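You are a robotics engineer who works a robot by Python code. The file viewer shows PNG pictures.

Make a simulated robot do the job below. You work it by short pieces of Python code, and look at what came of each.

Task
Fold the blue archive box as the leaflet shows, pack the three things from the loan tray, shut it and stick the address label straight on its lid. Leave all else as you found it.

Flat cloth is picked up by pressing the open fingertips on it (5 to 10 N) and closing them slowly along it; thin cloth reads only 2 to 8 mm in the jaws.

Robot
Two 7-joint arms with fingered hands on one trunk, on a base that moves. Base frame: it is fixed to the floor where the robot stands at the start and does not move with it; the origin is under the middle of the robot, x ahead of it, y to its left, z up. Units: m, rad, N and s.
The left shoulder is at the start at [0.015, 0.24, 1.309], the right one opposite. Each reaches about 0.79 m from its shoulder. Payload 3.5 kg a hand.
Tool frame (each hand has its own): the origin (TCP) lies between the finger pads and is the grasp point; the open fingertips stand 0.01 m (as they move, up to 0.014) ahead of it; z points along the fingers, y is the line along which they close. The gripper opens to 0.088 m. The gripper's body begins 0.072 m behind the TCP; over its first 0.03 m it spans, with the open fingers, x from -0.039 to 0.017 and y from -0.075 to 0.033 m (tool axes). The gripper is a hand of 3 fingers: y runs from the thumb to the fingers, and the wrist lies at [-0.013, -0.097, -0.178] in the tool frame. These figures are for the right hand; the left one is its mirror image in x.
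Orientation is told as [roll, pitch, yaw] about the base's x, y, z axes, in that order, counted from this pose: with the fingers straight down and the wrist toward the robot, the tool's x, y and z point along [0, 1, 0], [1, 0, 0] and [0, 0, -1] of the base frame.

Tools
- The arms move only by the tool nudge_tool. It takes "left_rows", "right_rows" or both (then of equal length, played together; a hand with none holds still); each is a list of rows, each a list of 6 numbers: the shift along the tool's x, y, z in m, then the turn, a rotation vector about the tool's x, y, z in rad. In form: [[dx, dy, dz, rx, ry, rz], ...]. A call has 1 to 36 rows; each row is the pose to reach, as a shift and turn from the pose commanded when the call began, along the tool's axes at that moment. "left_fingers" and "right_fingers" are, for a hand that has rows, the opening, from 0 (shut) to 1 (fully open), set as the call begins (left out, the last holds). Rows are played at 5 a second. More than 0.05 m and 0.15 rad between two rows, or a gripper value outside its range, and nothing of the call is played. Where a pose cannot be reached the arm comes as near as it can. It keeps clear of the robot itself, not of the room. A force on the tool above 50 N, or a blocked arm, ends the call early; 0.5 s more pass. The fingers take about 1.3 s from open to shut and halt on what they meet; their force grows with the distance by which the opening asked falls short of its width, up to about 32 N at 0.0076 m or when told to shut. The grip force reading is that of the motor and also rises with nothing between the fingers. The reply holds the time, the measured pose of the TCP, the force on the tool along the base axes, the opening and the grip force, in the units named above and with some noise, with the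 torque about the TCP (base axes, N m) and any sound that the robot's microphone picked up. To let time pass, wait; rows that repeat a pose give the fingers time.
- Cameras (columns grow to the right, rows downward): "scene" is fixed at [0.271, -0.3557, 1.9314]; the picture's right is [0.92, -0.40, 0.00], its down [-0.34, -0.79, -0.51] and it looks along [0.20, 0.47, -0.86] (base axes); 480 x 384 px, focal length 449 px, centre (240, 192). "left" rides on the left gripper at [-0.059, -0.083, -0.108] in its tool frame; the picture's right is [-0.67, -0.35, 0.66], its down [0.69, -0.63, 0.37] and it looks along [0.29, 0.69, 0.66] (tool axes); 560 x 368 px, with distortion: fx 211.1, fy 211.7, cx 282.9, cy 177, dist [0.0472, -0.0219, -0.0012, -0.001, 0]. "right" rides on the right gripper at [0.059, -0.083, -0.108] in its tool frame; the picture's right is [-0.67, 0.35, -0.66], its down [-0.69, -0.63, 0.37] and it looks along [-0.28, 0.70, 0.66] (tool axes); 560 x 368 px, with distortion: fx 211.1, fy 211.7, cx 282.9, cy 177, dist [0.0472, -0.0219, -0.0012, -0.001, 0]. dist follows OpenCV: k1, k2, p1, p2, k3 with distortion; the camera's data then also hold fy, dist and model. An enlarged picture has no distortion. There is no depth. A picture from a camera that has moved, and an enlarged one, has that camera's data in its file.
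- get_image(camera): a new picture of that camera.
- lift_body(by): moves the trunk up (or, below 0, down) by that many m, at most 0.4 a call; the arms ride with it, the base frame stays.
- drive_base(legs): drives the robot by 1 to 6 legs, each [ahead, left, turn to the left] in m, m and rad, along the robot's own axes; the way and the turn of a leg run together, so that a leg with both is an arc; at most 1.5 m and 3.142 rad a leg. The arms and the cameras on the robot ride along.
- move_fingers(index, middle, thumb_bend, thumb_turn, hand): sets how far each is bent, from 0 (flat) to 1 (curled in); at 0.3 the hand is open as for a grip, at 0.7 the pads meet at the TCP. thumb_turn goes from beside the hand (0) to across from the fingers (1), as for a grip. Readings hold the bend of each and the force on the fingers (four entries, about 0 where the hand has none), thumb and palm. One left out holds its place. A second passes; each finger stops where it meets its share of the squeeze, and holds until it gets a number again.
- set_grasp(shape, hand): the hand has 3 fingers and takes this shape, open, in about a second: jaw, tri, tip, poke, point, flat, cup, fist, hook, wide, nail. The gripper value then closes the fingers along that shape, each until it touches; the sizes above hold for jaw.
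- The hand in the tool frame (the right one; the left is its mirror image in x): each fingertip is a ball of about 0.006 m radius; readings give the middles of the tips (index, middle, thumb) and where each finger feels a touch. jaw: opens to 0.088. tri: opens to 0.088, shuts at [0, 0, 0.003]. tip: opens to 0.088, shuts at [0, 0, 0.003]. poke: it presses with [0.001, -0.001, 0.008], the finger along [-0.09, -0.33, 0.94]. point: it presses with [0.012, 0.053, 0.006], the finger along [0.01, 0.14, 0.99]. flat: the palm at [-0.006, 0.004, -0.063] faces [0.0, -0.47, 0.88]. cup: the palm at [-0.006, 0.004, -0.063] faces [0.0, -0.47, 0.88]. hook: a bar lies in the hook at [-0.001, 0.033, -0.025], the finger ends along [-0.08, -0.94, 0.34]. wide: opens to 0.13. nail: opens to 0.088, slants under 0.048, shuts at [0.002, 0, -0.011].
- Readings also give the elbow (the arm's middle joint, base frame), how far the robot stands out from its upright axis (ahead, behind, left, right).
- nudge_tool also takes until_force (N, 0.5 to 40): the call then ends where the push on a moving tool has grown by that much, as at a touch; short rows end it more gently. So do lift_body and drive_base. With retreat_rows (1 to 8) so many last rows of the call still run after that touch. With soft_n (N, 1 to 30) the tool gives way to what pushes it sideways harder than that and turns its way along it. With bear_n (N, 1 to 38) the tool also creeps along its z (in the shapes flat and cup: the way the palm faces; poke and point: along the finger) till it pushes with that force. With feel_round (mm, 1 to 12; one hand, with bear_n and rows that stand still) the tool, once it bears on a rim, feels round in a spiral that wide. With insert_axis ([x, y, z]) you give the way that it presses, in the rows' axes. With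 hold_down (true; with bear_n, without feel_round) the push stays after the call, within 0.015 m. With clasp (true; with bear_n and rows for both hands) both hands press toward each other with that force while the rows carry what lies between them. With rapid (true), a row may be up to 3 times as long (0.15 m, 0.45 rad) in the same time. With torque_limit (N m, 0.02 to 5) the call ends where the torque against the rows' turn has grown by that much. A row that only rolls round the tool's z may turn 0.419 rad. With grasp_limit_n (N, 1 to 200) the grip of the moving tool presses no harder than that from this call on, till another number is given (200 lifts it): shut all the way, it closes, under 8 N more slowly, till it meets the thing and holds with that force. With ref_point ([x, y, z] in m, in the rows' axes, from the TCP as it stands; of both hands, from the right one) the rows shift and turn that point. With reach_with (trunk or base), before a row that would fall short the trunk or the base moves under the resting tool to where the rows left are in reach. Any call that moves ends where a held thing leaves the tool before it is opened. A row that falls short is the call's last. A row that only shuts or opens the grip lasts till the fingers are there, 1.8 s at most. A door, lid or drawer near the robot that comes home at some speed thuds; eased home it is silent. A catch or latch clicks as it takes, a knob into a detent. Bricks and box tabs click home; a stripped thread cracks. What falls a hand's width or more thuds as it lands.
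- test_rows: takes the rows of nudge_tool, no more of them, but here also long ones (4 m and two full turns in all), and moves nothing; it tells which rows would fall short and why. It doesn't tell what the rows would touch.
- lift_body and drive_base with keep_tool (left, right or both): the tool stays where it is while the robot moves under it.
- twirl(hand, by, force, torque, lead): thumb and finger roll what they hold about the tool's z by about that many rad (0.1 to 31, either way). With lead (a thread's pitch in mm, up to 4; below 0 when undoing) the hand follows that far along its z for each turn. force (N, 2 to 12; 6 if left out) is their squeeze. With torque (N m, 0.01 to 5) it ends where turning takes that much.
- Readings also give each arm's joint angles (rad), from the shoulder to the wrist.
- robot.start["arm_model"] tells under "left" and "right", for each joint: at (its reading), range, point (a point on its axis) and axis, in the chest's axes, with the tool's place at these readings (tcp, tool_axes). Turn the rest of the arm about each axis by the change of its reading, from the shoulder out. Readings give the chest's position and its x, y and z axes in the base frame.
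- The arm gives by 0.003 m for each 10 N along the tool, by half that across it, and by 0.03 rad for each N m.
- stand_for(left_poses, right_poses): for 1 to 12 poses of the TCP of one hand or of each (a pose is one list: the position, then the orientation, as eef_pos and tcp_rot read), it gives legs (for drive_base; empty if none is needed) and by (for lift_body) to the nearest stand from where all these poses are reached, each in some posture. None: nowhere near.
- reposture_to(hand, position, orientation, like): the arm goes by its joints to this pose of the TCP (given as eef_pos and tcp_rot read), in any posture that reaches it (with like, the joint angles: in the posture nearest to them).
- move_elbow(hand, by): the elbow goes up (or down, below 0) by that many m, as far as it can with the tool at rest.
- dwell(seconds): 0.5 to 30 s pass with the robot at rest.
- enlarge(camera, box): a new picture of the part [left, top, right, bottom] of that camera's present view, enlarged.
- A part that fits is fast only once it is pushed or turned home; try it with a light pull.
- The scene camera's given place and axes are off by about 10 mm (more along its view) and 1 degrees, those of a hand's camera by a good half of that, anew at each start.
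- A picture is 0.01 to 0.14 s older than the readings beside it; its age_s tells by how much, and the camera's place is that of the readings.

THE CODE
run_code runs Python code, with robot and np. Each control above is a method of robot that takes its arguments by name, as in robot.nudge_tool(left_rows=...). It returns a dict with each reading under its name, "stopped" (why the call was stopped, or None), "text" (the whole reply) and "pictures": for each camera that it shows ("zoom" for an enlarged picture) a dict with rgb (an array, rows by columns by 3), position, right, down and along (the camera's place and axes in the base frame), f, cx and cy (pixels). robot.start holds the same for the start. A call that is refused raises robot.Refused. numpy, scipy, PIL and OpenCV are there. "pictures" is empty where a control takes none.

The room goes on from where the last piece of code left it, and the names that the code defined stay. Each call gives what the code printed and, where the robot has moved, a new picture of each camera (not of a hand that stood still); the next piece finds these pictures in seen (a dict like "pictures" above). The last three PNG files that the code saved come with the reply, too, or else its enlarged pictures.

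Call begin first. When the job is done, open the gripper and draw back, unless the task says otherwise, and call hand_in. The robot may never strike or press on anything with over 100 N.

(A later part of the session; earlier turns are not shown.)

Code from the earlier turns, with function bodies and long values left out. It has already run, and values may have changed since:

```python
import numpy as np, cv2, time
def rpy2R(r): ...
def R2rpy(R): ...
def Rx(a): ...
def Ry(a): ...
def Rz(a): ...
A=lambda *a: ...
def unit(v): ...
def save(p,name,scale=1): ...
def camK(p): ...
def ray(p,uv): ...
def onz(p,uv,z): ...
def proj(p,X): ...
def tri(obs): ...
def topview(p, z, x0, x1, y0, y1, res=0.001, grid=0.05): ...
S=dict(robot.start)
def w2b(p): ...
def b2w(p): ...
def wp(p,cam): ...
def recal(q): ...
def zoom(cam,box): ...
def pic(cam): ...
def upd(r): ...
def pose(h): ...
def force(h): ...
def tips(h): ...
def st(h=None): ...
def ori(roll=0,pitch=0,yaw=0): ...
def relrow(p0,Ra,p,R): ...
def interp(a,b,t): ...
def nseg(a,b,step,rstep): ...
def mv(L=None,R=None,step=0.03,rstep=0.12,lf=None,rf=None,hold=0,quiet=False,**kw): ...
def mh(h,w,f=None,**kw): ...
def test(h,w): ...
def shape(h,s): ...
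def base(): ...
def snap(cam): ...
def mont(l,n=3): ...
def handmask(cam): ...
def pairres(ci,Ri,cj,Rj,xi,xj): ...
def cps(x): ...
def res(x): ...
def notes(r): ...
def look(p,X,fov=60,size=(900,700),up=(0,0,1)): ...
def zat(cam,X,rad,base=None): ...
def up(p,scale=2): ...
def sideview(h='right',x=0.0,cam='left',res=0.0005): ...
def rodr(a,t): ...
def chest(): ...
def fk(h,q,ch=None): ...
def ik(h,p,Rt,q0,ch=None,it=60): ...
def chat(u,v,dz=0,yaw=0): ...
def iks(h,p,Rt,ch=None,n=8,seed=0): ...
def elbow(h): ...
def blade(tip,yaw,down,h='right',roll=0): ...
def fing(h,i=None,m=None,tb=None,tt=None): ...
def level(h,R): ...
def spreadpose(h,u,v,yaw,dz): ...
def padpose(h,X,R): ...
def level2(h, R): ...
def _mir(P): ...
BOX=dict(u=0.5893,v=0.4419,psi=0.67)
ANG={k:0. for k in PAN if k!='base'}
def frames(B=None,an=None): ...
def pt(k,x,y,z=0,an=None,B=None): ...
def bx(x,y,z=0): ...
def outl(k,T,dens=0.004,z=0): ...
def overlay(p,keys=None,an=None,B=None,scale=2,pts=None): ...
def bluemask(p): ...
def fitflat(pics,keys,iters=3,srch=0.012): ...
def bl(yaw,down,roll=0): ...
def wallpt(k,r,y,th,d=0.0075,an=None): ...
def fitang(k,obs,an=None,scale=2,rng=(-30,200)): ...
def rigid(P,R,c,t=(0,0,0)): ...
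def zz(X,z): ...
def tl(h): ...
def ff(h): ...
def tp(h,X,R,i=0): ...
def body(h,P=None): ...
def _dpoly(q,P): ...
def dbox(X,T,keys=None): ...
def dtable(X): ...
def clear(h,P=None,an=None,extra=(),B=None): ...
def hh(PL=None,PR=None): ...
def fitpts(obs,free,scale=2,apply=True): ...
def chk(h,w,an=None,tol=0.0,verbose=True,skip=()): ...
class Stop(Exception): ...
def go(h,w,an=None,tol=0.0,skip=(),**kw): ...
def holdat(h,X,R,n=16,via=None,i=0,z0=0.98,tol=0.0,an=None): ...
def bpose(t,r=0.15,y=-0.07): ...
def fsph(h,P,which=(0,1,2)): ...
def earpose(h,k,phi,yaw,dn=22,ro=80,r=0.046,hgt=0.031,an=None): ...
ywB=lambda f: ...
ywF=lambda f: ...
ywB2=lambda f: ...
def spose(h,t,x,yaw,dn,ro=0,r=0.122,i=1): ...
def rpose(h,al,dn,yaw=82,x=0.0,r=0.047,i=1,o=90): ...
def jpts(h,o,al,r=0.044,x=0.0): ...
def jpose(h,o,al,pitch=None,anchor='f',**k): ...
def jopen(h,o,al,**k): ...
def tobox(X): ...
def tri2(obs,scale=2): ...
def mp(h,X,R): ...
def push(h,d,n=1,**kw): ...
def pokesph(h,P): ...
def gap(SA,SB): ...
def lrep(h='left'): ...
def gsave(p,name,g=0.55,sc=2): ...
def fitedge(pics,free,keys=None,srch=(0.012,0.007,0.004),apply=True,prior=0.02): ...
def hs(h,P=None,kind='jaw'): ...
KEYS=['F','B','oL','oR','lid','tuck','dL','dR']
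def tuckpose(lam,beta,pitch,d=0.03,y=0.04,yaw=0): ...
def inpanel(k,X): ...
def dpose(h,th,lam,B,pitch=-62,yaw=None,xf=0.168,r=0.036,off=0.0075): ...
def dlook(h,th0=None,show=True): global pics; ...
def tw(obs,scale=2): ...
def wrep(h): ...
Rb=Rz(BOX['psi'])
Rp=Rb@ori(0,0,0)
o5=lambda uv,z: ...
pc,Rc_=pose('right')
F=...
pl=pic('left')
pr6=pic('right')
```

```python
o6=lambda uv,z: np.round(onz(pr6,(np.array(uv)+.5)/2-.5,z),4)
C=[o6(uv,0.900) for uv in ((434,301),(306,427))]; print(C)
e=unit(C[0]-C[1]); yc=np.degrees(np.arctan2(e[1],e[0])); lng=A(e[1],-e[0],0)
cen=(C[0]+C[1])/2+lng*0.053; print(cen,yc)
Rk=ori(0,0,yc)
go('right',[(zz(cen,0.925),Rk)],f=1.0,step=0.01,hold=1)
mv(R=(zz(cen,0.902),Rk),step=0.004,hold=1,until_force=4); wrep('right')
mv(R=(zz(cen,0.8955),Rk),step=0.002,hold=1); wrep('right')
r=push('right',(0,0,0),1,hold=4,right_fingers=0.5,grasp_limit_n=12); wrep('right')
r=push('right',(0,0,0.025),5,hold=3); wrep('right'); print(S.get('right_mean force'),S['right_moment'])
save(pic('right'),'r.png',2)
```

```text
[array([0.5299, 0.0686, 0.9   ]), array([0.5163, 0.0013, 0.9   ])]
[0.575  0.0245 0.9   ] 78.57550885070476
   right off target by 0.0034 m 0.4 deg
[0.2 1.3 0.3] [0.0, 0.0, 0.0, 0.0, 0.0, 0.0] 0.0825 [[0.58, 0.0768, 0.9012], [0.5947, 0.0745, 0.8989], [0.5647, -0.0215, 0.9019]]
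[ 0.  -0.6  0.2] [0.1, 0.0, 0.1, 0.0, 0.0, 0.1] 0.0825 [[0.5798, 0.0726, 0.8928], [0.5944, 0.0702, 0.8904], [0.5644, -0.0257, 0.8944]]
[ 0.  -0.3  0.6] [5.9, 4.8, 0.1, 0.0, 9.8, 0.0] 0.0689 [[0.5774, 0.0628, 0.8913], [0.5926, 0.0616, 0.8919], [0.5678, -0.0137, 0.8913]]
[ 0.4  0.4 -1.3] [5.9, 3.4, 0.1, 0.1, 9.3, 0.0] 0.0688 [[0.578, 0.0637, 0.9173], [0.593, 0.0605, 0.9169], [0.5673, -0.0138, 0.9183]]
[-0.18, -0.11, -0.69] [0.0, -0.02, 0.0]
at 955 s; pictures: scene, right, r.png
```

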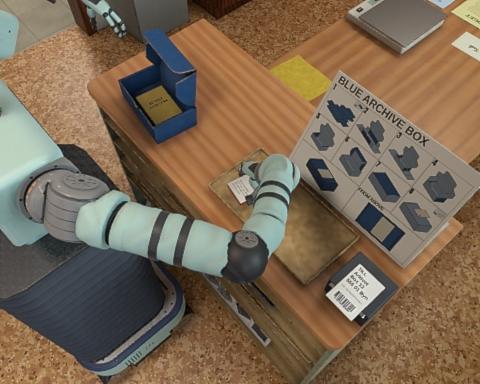

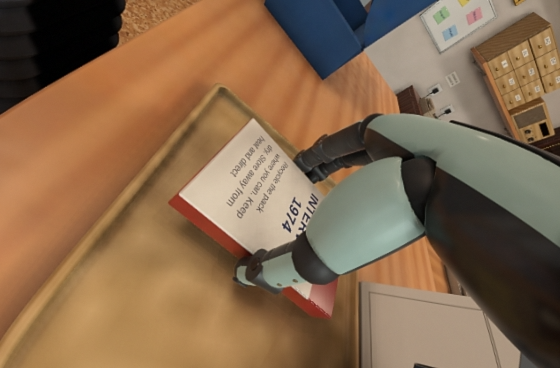

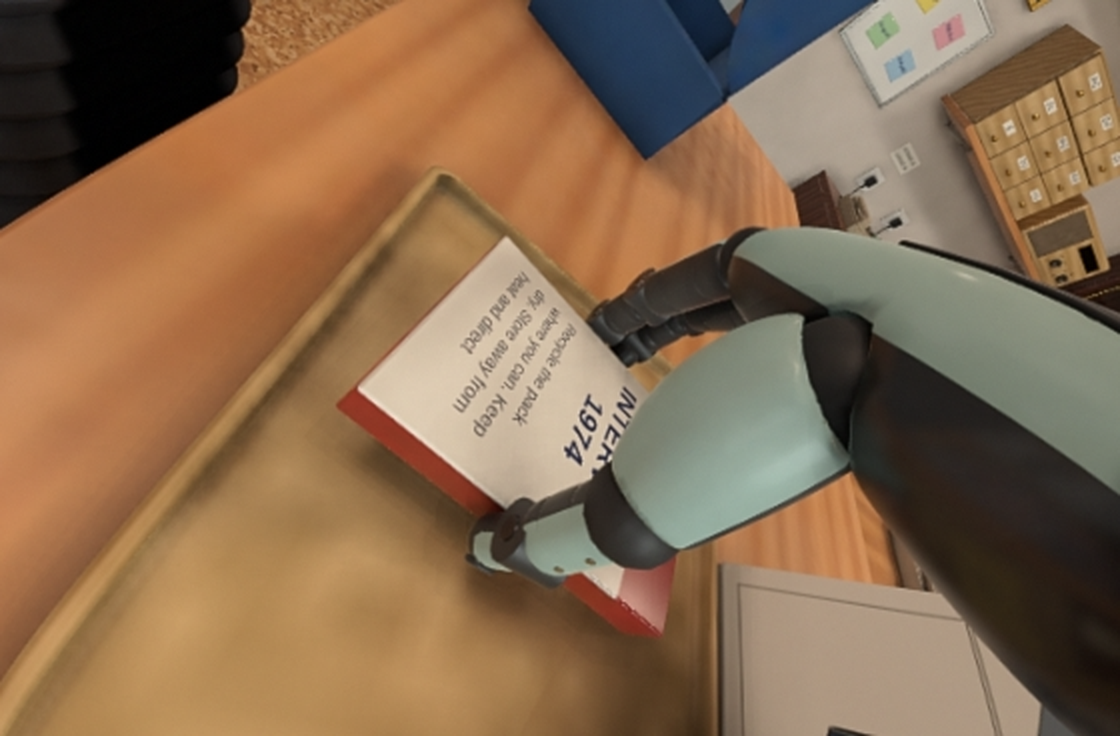

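```python
pc,Rc_=pose('right')
go('right',[(A(0.56,0.07,0.945),ori(0,0,55)),(A(0.535,0.17,0.97),ori(0,0,15)),(bx(-0.04,-0.20,0.10),Rp),(bx(-0.04,0,0.10),Rp),(bx(0.001,0,0.095),Rp),(bx(0.001,0,0.055),Rp)],step=0.018,rstep=0.08,hold=1); wrep('right')
mv(R=(bx(0.002,0,0.043),Rp),step=0.004,hold=1)
for i in range(8):
    r=push('right',(0,0,-0.002),1,hold=1); F=force('right')
    if F[2]>1.8: break
print(np.round(F,1),[np.round(tobox(x),4) for x in tips('right')])
r=push('right',(0,0,0.001),1,hold=3,right_fingers=0.92); wrep('right')
r=mv(R=[(bx(0.001,0,0.06),Rp),(bx(-0.001,0,0.09),Rp),(bx(-0.04,0,0.10),Rp)],step=0.008); wrep('right')
go('right',[(bx(-0.045,-0.17,0.10),Rp),(bx(-0.02,-0.24,0.13),Rb@ori(0,-10,50))],step=0.03)
pics=[pic('left'),pic('right'),zat('scene',bx(0.03,0,0.1),0.2)]
fitedge(pics,['u','v','psi','B','lid','tuck'],srch=(0.01,0.006,0.004))
save(overlay(pics[0],KEYS),'l.png'); save(overlay(pics[1],KEYS),'r.png'); gsave(zat('scene',bx(0.0,0,0.05),0.15),'s.png',0.7)
```

```text
[ 0.   0.4 -0.9] [5.7, 3.9, 0.0, 0.0, 9.8, 0.0] 0.069 [[0.6073, 0.4332, 0.932], [0.6053, 0.4179, 0.9312], [0.5297, 0.4388, 0.9326]]
[0.6 0.5 4.5] [array([0.042 , 0.0067, 0.0312]), array([ 0.0424, -0.0087,  0.0317]), array([-0.0356,  0.0018,  0.0318])]
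[ 0.1 -0.3  1.1] [0.4, 0.2, 0.1, 0.1, 0.2, 0.0] 0.0814 [[0.6129, 0.4318, 0.9113], [0.6126, 0.4169, 0.9115], [0.5238, 0.4389, 0.9128]]
[0.7 0.6 1. ] [0.1, 0.0, 0.1, 0.0, 0.0, 0.0] 0.0828 [[0.5714, 0.4387, 0.9773], [0.5711, 0.4238, 0.9775], [0.4801, 0.446, 0.9782]]
fitedge {'u': 0.5667, 'v': 0.4311, 'psi': -7.1, 'B': 84.4, 'lid': -1.5, 'tuck': 83.6} med mm 0.70 {'F': (60, -0.3), 'B': (31, -0.9), 'oL': (28, -0.1), 'oR': (45, 0.2), 'lid': (45, -0.8), 'tuck': (31, 0.8), 'dL': (8, -0.1), 'dR': (39, 0.3)}
at 974 s; pictures: scene, right, l.png, r.png, s.png
```

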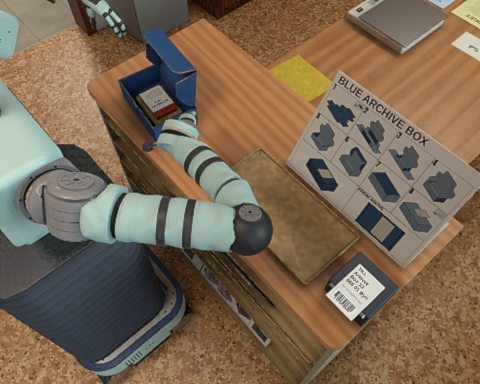

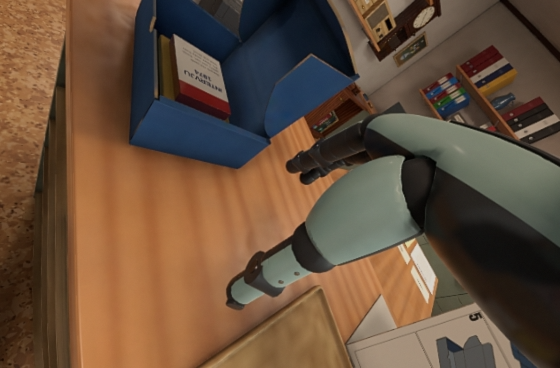

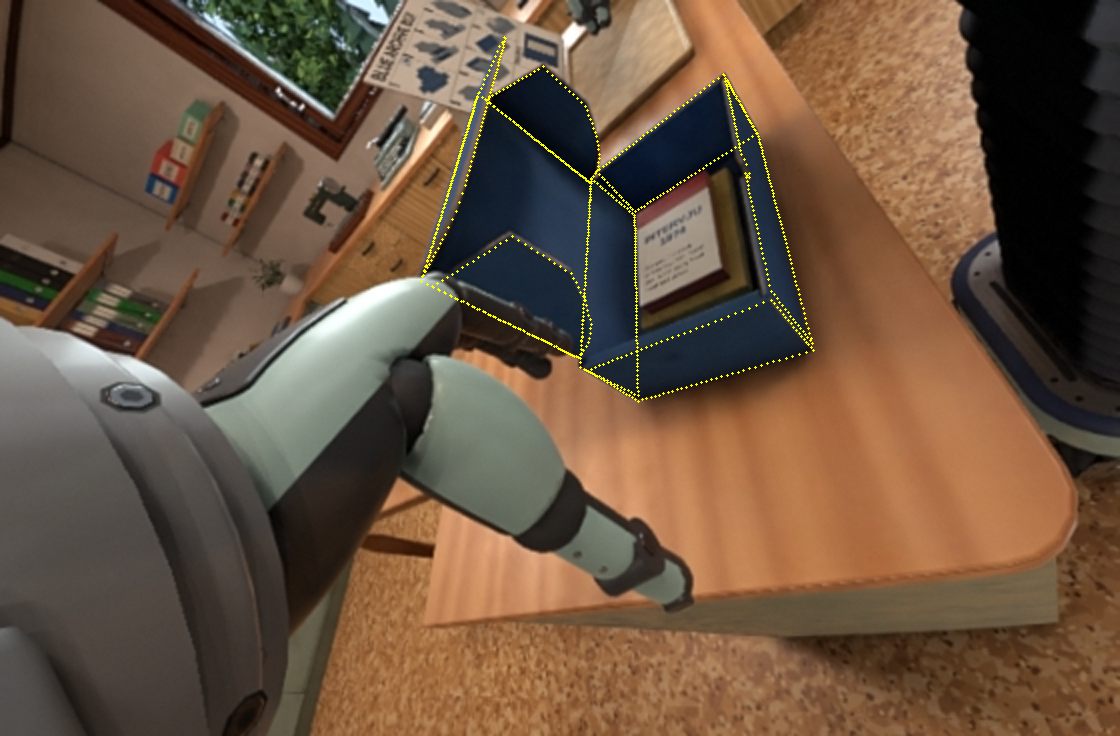

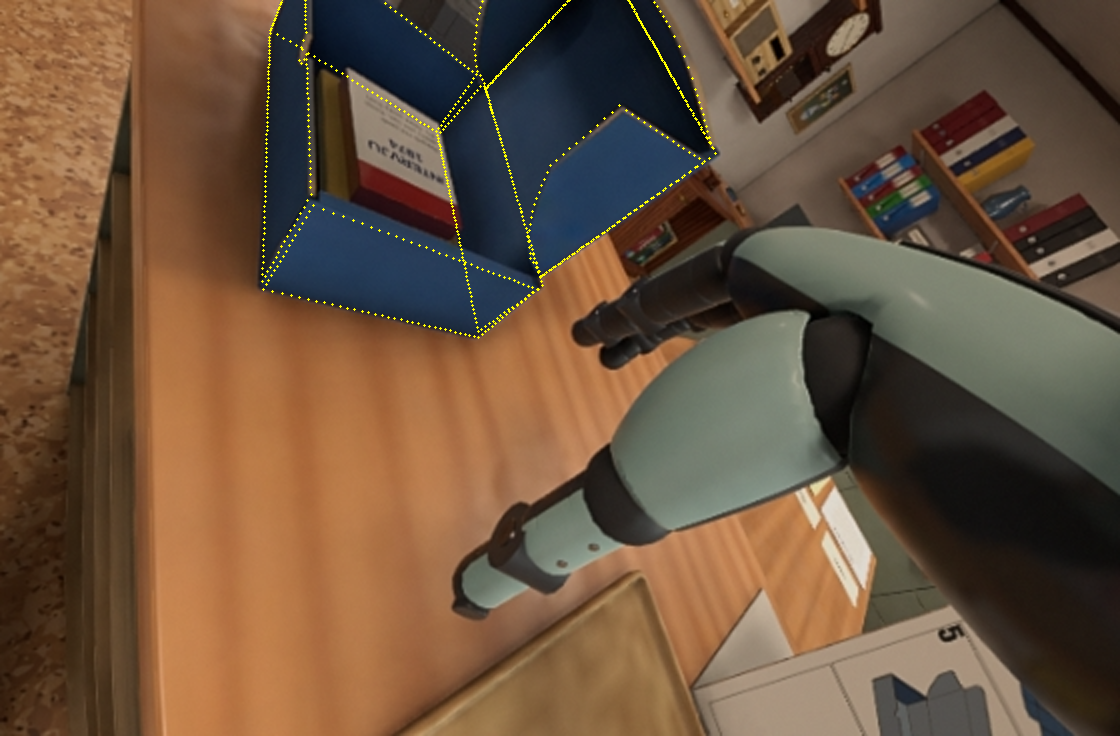

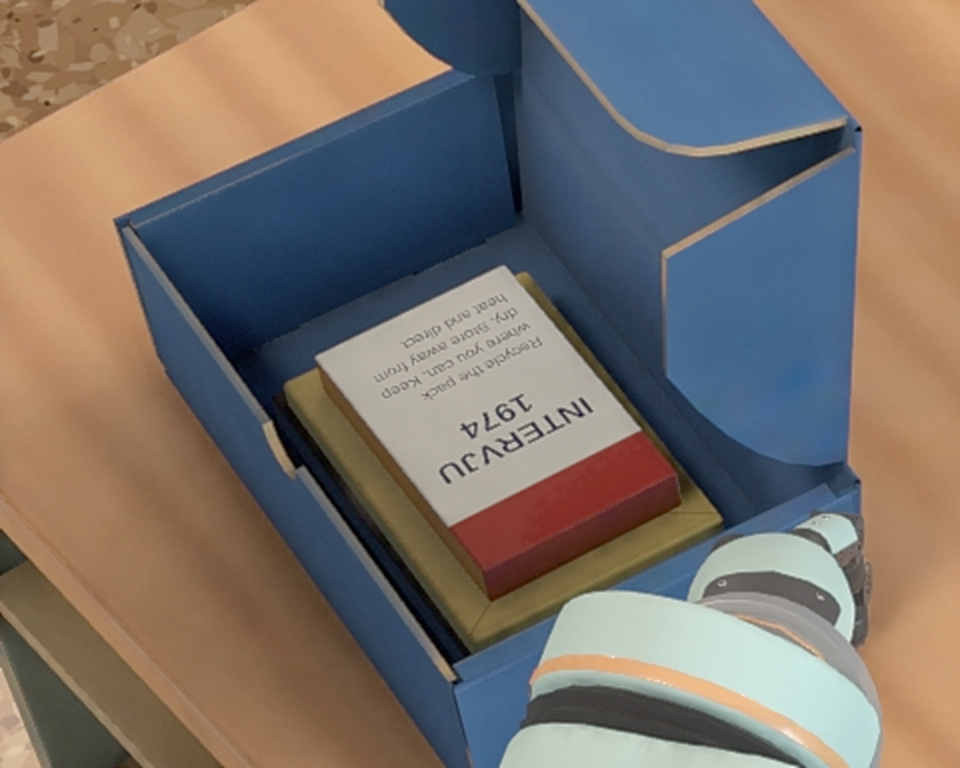

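```python
def vpose(phi,beta,pitch,b=0.043,B=None,y=0.0):
    """thumb on the tuck's outer face b from the crease; fingers on the lid's outer face"""
    B=ANG['B'] if B is None else B
    an={'B':B,'lid':phi+90-B,'tuck':beta}; T=frames(None,an)
    Pt=pt('tuck',0.263+b,y,-0.0075,an); R=Rz(BOX['psi'])@ori(0,pitch,0)
    Rl,t_=T['lid']; q=Rl.T@(Pt-t_); d=Rl.T@R[:,1]
    L=(-0.0075-q[2])/d[2]; a=0.263-(q[0]+L*d[0])
    return (Pt+R[:,1]*L/2-R[:,2]*0.003,R),an,(L-0.012)/0.088,a
path=[(-7,86,28,84.4),(5,94,24,87),(15,97,19,90),(25,99,14,90),(35,102,8,90),(45,106,2,90),(53,110,-4,90),(59,113,-9,90),(64,113,-13,90),(68,111,-16,90)]
for ph,be,pit,Bq in path:
    P,an,f,a=vpose(ph,be,pit,B=Bq); so=iks('left',*P,n=4)
    tip=tobox(pt('tuck',0.324,0,-0.0015,an))
    print(ph,be,pit,np.round(tobox(P[0]),3),'f %.2f a %.3f'%(f,a),'tip',np.round(tip[[0,2]],3),clear('left',P,an)[:1],[(round(float(s[0]),2),np.round(s[2],2).tolist()) for s in so[:1]])
P0=vpose(-7,86,28)[0]
W=[(bx(0.0,0.16,0.26),Rb@ori(0,5,-40)),(bx(0.05,0.04,0.27),Rb@ori(0,20,-10)),(P0[0]+A(0.01,0,0.04),P0[1])]
print(test('left',W+[vpose(ph,be,pit,B=Bq)[0] for ph,be,pit,Bq in path])[:400])
```

```text
-7 86 28 [ 0.074 -0.     0.2  ] f 0.47 a 0.009 tip [0.03  0.207] [(0.054, 'knI', 'lid')] [(0.79, [0.45, 0.65, 1.22])]
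5 94 24 [0.044 0.    0.186] f 0.53 a 0.024 tip [-0.001  0.187] [(0.044, 'knI', 'lid')] [(0.79, [0.44, 0.67, 1.21])]
15 97 19 [0.022 0.    0.175] f 0.56 a 0.032 tip [-0.023  0.17 ] [(0.039, 'thb', 'lid')] [(0.61, [0.42, 0.69, 1.18])]
25 99 14 [ 0.006 -0.     0.161] f 0.61 a 0.041 tip [-0.038  0.151] [(0.032, 'thb', 'tuck')] [(0.47, [0.41, 0.7, 1.16])]
35 102 8 [-0.006  0.     0.144] f 0.66 a 0.049 tip [-0.049  0.129] [(0.026, 'thb', 'lid')] [(0.36, [0.37, 0.66, 1.06])]
45 106 2 [-0.014  0.     0.125] f 0.71 a 0.059 tip [-0.055  0.105] [(0.019, 'thb', 'lid')] [(0.28, [0.33, 0.64, 1.01])]
53 110 -4 [-0.017  0.     0.111] f 0.74 a 0.066 tip [-0.055  0.086] [(0.015, 'thb', 'lid')] [(0.22, [0.3, 0.63, 0.98])]
59 113 -9 [-0.019  0.     0.1  ] f 0.75 a 0.069 tip [-0.053  0.073] [(0.013, 'thb', 'lid')] [(0.19, [0.27, 0.63, 0.97])]
64 113 -13 [-0.02   0.     0.092] f 0.77 a 0.072 tip [-0.053  0.062] [(0.013, 'thb', 'tuck')] [(0.18, [0.25, 0.63, 0.96])]
68 111 -16 [-0.022  0.     0.086] f 0.79 a 0.073 tip [-0.055  0.054] [(0.013, 'thb', 'tuck')] [(0.17, [0.23, 0.63, 0.96])]
every row is in reach
left fingertips at the last pose, as now bent (base frame): [[0.428, 0.588, 0.98], [0.426, 0.601, 0.979], [0.333, 0.574, 0.953]]
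at 974 s; pictures: scene
```

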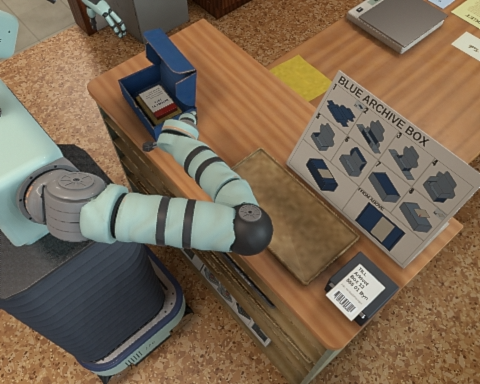

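```python
Rb=Rz(BOX['psi'])
go('right',[(bx(-0.012,-0.215,0.085),Rb@ori(0,-20,82))],f=0.3,step=0.025)
P0,an,f0,a=vpose(-7,84,32,b=0.046); print(f0,a)
W=[(bx(0.0,0.17,0.25),Rb@ori(0,5,-45)),(bx(0.05,0.05,0.275),Rb@ori(0,22,-12)),(P0[0]+P0[1]@A(0,0,-0.05),P0[1])]
go('left',W,f=f0+0.22,step=0.025)
go('left',[P0],step=0.008,hold=1); lrep()
pics=[pic('left'),pic('right'),zat('scene',bx(0.03,0,0.1),0.2)]
fitedge(pics,['u','v','psi','B','lid','tuck','F'],srch=(0.01,0.006,0.004))
print([np.round(inpanel('lid',x),4) for x in tips('left')[:2]],np.round(inpanel('tuck',tips('left')[2]),4))
save(overlay(pics[0],KEYS),'l.png'); save(overlay(pics[1],KEYS),'r.png'); save(overlay(pics[2],KEYS),'s.png')
```

```text
0.5214507655884277 0.012197161835311943
[ 0.3 -0.1 -0.5] [0.1, 0.0, 0.1, 0.0, 0.3, 0.0] 0.0663 [ 0.7 -0.7 -0.2] [[0.102, -0.005, 0.173], [0.102, 0.009, 0.175], [0.036, 0.0, 0.215]]
fitedge {'u': 0.5651, 'v': 0.43, 'psi': -7.9, 'B': 83.9, 'lid': -0.8, 'tuck': 84.1, 'F': 87.7} med mm 0.82 {'F': (47, -0.0), 'B': (9, -0.5), 'oL': (33, -1.2), 'oR': (34, -0.9), 'lid': (39, -0.8), 'tuck': (73, 0.2), 'dL': (19, 0.3), 'dR': (13, 1.1)}
[array([ 0.2435, -0.0019, -0.016 ]), array([ 0.2455,  0.0114, -0.0159])] [ 0.3189  0.0019 -0.0092]
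at 982 s; pictures: scene, right, left, l.png, r.png, s.png
```

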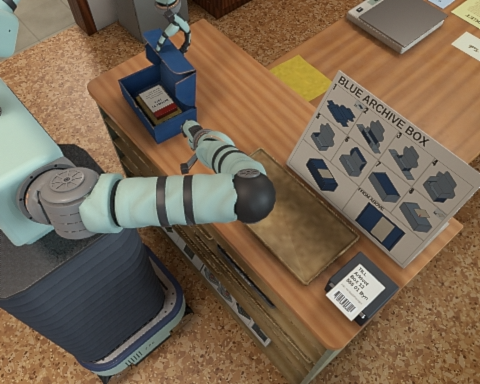

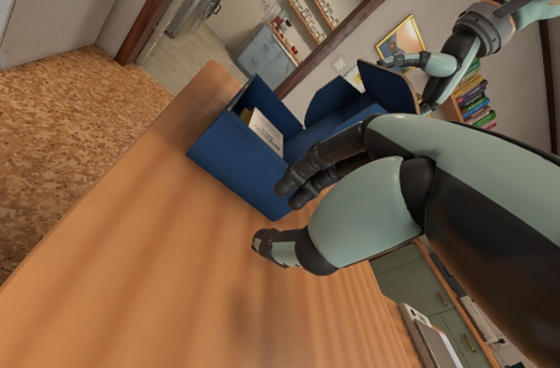

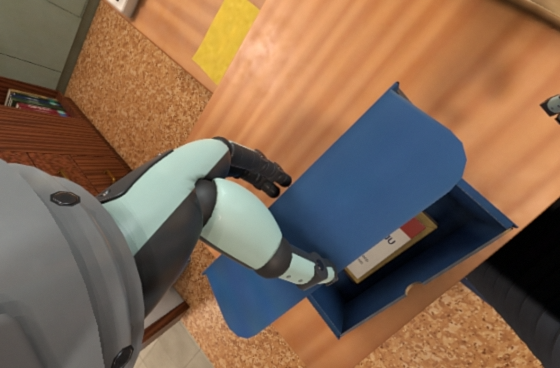

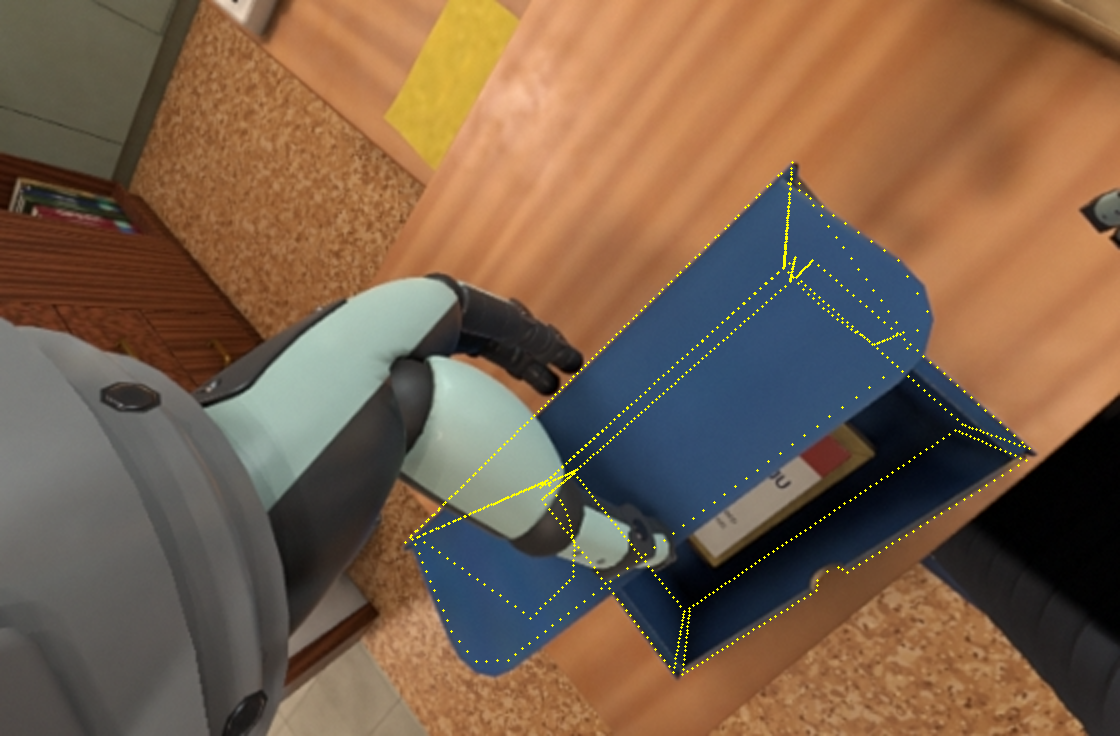

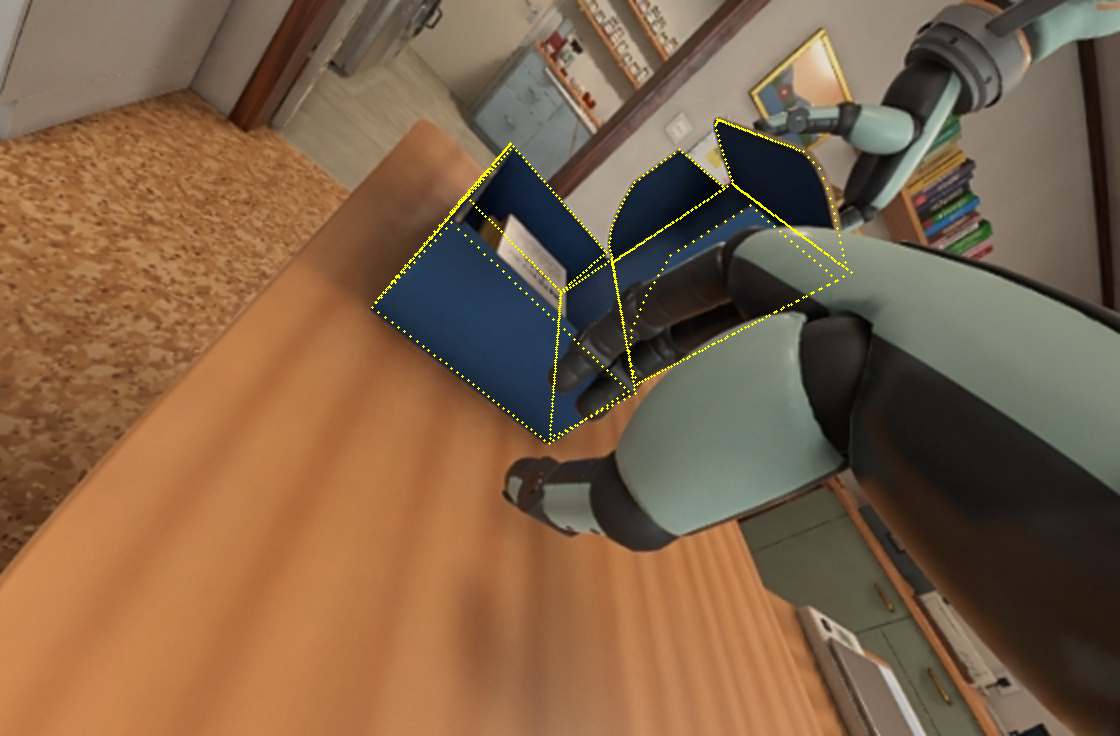

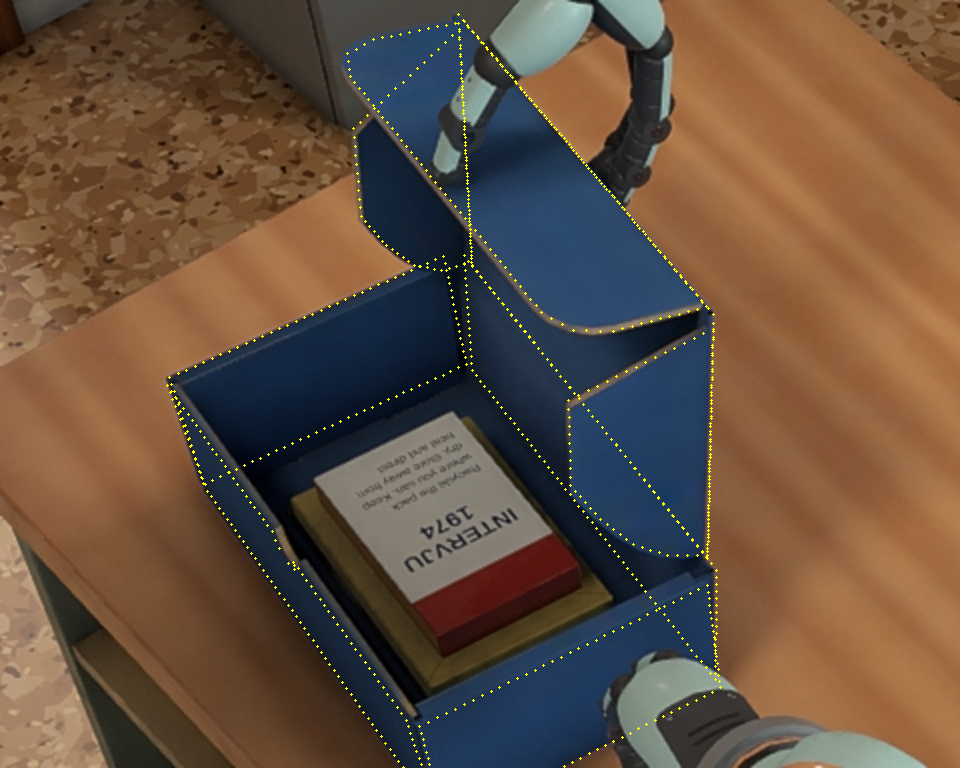

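```python
ANG['F']=89
def vstep(path,b=0.044):
    for ph,be,pit,Bq in path:
        P,an,f,a=vpose(ph,be,pit,B=Bq,b=b)
        r=mv(L=P,lf=f,step=0.005,rstep=0.05,hold=1,grasp_limit_n=10); print((ph,be,pit),'f %.2f'%f,end=' '); lrep()
        ANG.update(an)
        if r['stopped'] or np.linalg.norm(force('left'))>10: return False
    return True
def vlook(free=('u','v','psi','lid','tuck')):
    global pics
    pics=[pic('left'),pic('right'),zat('scene',bx(0.0,0,0.08),0.17)]
    fitedge(pics,list(free),srch=(0.012,0.007,0.004))
    print('phi %.1f'%(ANG['B']+ANG['lid']-90),[np.round(inpanel('lid',x),4) for x in tips('left')[:2]],np.round(inpanel('tuck',tips('left')[2]),4),'tip',np.round(tobox(pt('tuck',0.324,0,-0.0015))[[0,2]],4))
    save(overlay(pics[0],KEYS),'l.png'); save(overlay(pics[1],KEYS),'r.png'); save(overlay(pics[2],KEYS),'s.png')
vstep([(-5,87,31,85),(3,92,28,88),(11,95,25,90),(19,97,21,90),(27,99,17,90),(34,101,13,90)])
vlook()
```

```text
(-5, 87, 31) f 0.51 [0.2 0.6 0.5] [0.9, 0.0, 0.0, 0.1, 1.0, 0.0] 0.04 [-0.9 -0.4  0.7] [[0.088, -0.006, 0.181], [0.092, 0.008, 0.18], [0.05, -0.002, 0.205]]
(3, 92, 28) f 0.55 [0.2 0.5 1.7] [0.5, 0.5, 0.0, 0.0, 0.7, 0.0] 0.0487 [ 0.1 -0.3 -0.8] [[0.07, -0.005, 0.17], [0.07, 0.008, 0.171], [0.015, -0.0, 0.2]]
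(11, 95, 25) f 0.59 [ 0.5 -0.6  2.3] [0.3, 0.5, 0.0, 0.1, 0.9, 0.0] 0.0519 [-0.3 -0.5  0.3] [[0.059, -0.004, 0.16], [0.059, 0.009, 0.16], [0.0, 0.001, 0.188]]
(19, 97, 21) f 0.64 [1.7 0.1 1.4] [2.0, 0.7, 0.0, 0.0, 1.4, 0.0] 0.0536 [-0.   0.3 -0.2] [[0.044, -0.005, 0.155], [0.044, 0.009, 0.154], [-0.015, 0.0, 0.177]]
(27, 99, 17) f 0.69 [ 0.1 -0.   3.1] [1.2, 1.1, 0.1, 0.0, 1.0, 0.1] 0.0603 [-0.1 -0.3 -0.1] [[0.035, -0.004, 0.141], [0.035, 0.01, 0.141], [-0.034, -0.0, 0.162]]
(34, 101, 13) f 0.73 [1.7 0.2 4.9] [2.8, 2.0, 0.1, 0.1, 1.3, 0.0] 0.0619 [ 0.6 -0.4  0.4] [[0.032, -0.005, 0.132], [0.032, 0.009, 0.132], [-0.04, -0.0, 0.148]]
fitedge {'u': 0.5627, 'v': 0.4291, 'psi': -8.1, 'lid': 34.4, 'tuck': 102.4} med mm 0.78 {'F': (27, 1.1), 'B': (35, -0.2), 'oL': (20, -0.8), 'oR': (35, -0.2), 'lid': (35, 1.6), 'tuck': (40, -0.5), 'dL': (13, 0.2), 'dR': (30, -1.0)}
phi 34.4 [array([ 0.2073, -0.0038, -0.0094]), array([ 0.2068,  0.0106, -0.0098])] [ 0.3034  0.001  -0.0059] tip [-0.0482  0.1295]
at 990 s; pictures: scene, left, l.png, r.png, s.png
```

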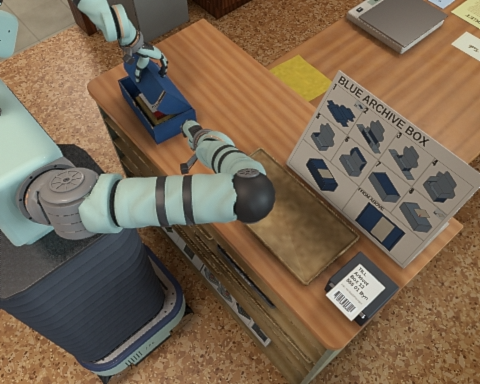

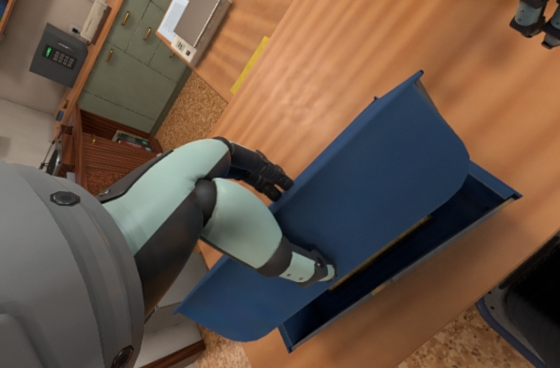

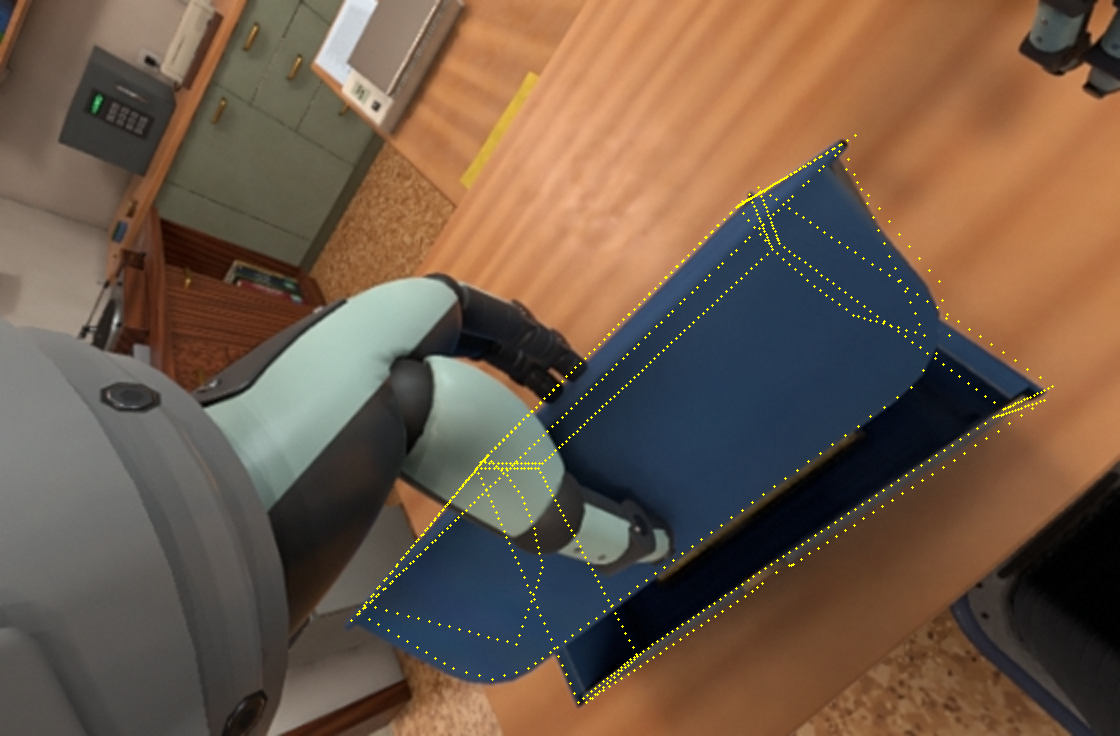

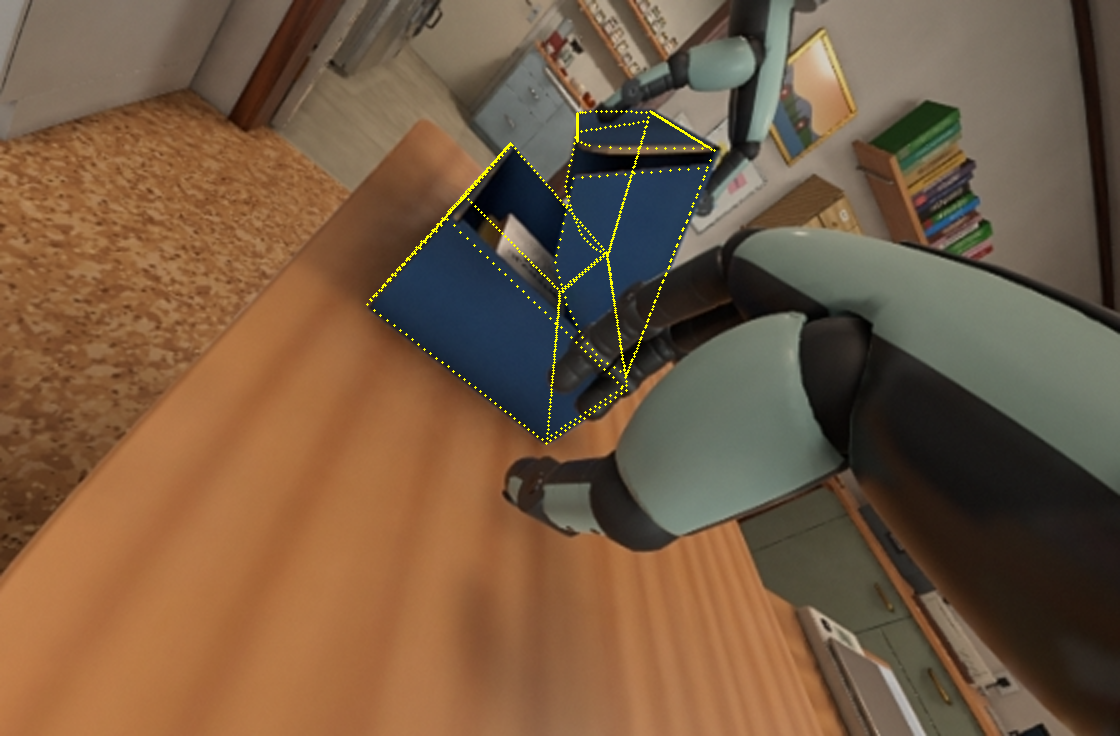

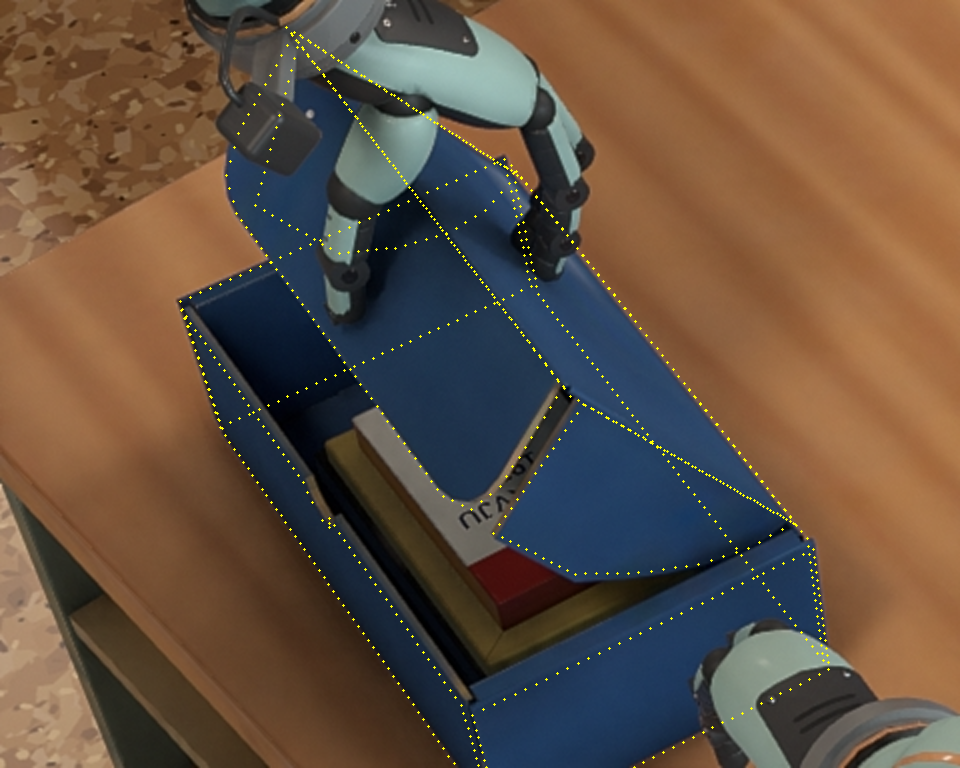

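```python
BOX['u']=0.564
vstep([(41,103,9,90),(47,106,6,90),(53,109,3,90),(58,111,0,90)])
vlook()
```

```text
(41, 103, 9) f 0.78 [ 0.5 -0.2  5. ] [1.8, 1.4, 0.0, 0.1, 1.1, 0.0] 0.0716 [-0.5  0.7  1. ] [[0.029, -0.005, 0.119], [0.029, 0.009, 0.117], [-0.052, -0.0, 0.133]]
(47, 106, 6) f 0.84 [0.3 0.  4.8] [1.9, 1.5, 0.0, 0.0, 1.3, 0.0] 0.0744 [ 0.1 -0.6 -0.7] [[0.027, -0.006, 0.11], [0.029, 0.01, 0.11], [-0.058, -0.001, 0.12]]
(53, 109, 3) f 0.91 [-2.7  1.1  7.5] [3.6, 1.0, 0.0, 0.0, 6.8, 0.0] 0.0783 [1.1 0.1 0.4] [[0.032, -0.003, 0.1], [0.035, 0.013, 0.099], [-0.059, 0.001, 0.106]]
(58, 111, 0) f 0.96 [-3.6  2.1  7.8] [2.1, 1.9, 0.0, 0.1, 5.4, 0.0] 0.0858 [ 0.1 -0.7  0.6] [[0.038, -0.005, 0.096], [0.04, 0.009, 0.094], [-0.062, -0.0, 0.099]]
fitedge {'u': 0.5682, 'v': 0.4287, 'psi': -7.3, 'lid': 58.9, 'tuck': 95.3} med mm 0.70 {'F': (54, 0.3), 'B': (36, 0.5), 'oL': (4, -1.2), 'oR': (36, -1.0), 'lid': (22, 1.6), 'tuck': (27, -1.1), 'dL': (10, 0.0), 'dR': (20, -0.9)}
phi 58.9 [array([ 0.1778, -0.0056, -0.0076]), array([ 0.1751,  0.0083, -0.0075])] [ 0.3044  0.0007 -0.0064] tip [-0.0708  0.0788]
at 995 s; pictures: scene, left, l.png, r.png, s.png
```

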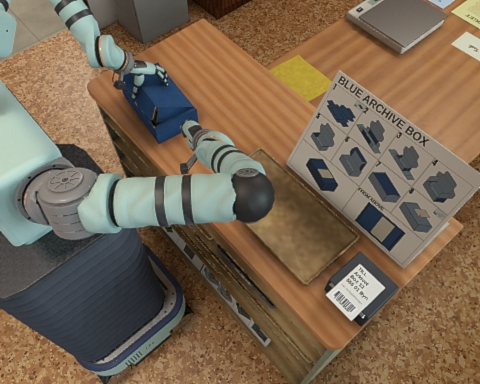

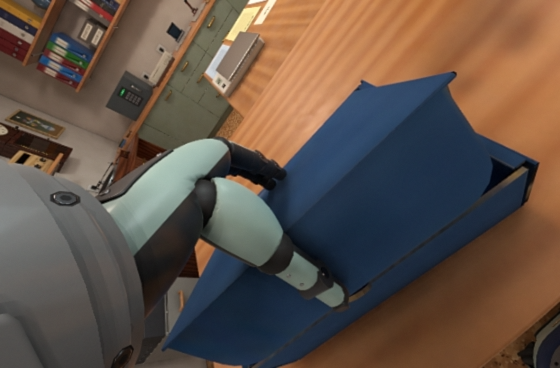

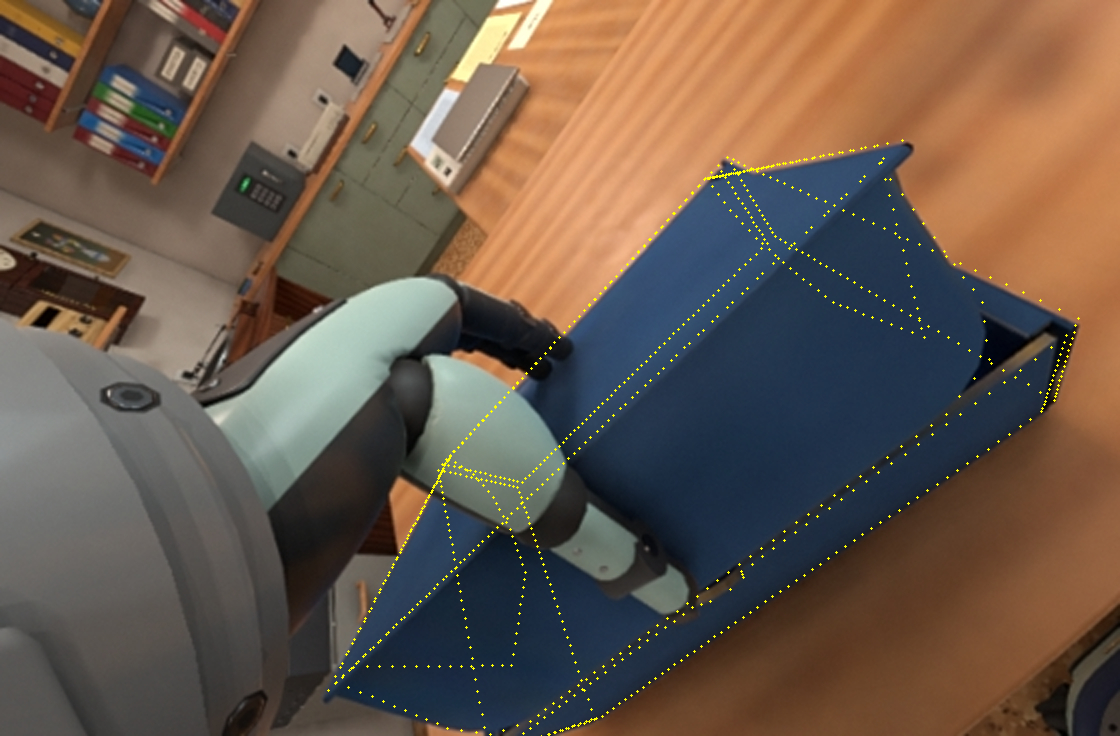

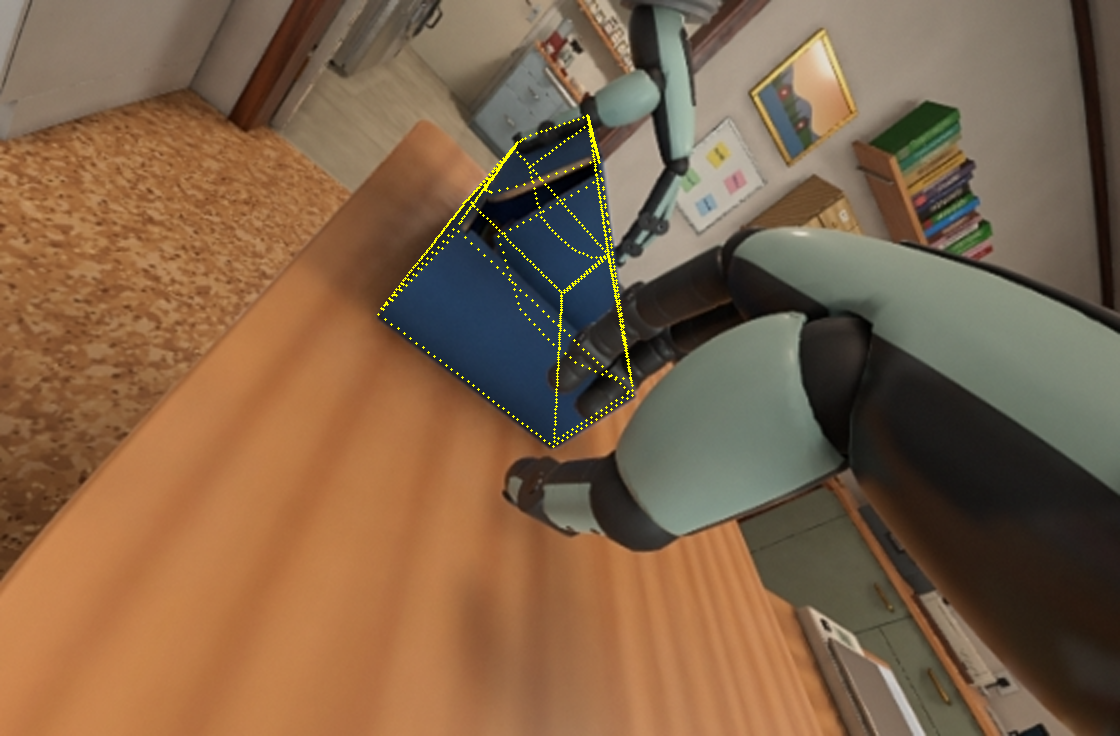

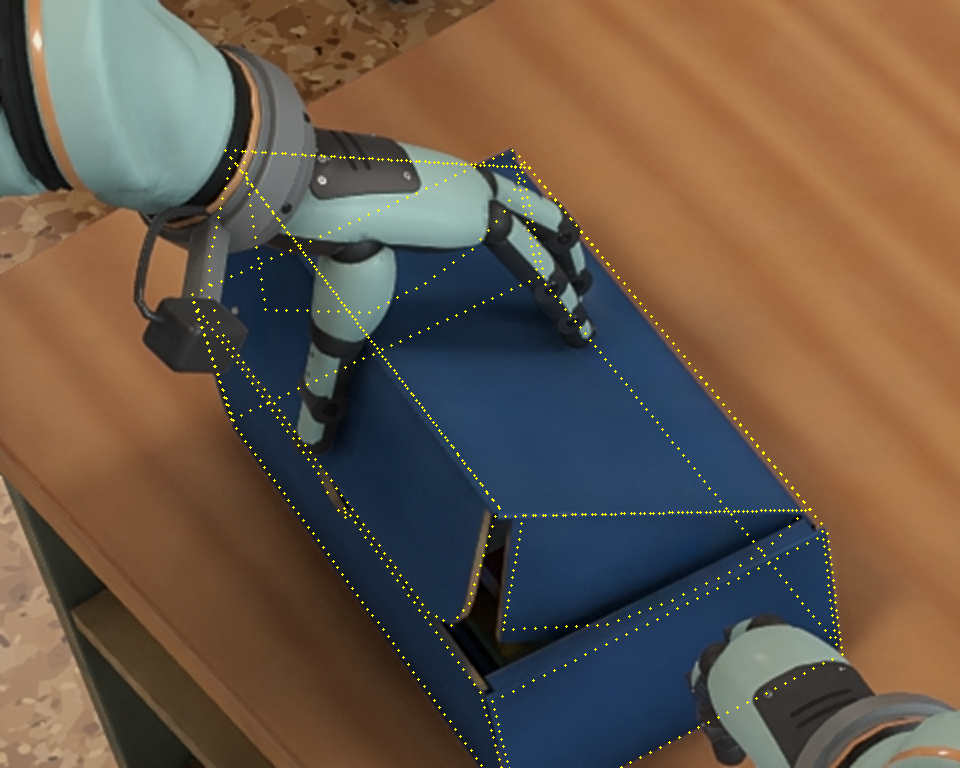

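```python
print(S['left_touch'])
vstep([(58.5,97,-7,90),(58.5,101,-13,90),(58.5,106,-16,90),(59,111,-18,90)],b=0.045)
vlook()
```

```text
[[-0.004, 0.0443, 0.0059], [0.0102, 0.047, 0.0085], [-0.0033, -0.0307, -0.0384]]
(58.5, 97, -7) f 0.83 [ 1.8 -0.4  1.7] [2.8, 0.2, 0.0, 0.0, 1.3, 0.1] 0.0786 [-0.9  0.2 -1. ] [[0.018, -0.005, 0.103], [0.021, 0.009, 0.104], [-0.068, 0.001, 0.095]]
(58.5, 101, -13) f 0.72 [ 0.9 -0.1  1. ] [1.8, 0.0, 0.0, 0.0, 1.0, 0.1] 0.0757 [0.1 0.9 0.1] [[0.009, -0.005, 0.109], [0.013, 0.01, 0.11], [-0.07, 0.001, 0.092]]
(58.5, 106, -16) f 0.68 [0.4 1.3 1.8] [3.4, 0.1, 0.1, 0.1, 1.9, 0.0] 0.0619 [-0.4  0.7  1.1] [[0.005, -0.002, 0.113], [0.009, 0.01, 0.113], [-0.063, 0.001, 0.094]]
(59, 111, -18) f 0.65 [-1.4  2.1  3.1] [4.3, 0.0, 0.0, 0.1, 2.4, 0.0] 0.0578 [ 0.4 -0.4  0.1] [[0.005, -0.005, 0.112], [0.007, 0.009, 0.113], [-0.06, -0.0, 0.09]]
fitedge {'u': 0.567, 'v': 0.4276, 'psi': -7.5, 'lid': 58.7, 'tuck': 106.2} med mm 0.77 {'F': (49, 0.3), 'B': (28, 0.5), 'oL': (7, -1.6), 'oR': (34, -0.4), 'lid': (18, 1.4), 'tuck': (47, -0.0), 'dL': (20, -0.5), 'dR': (21, -1.4)}
phi 58.7 [array([ 0.2098, -0.0037, -0.0072]), array([ 0.2089,  0.01  , -0.0089])] [ 0.3092  0.0009 -0.0044] tip [-0.0601  0.075 ]
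at 1000 s; pictures: scene, left, l.png, r.png, s.png
```

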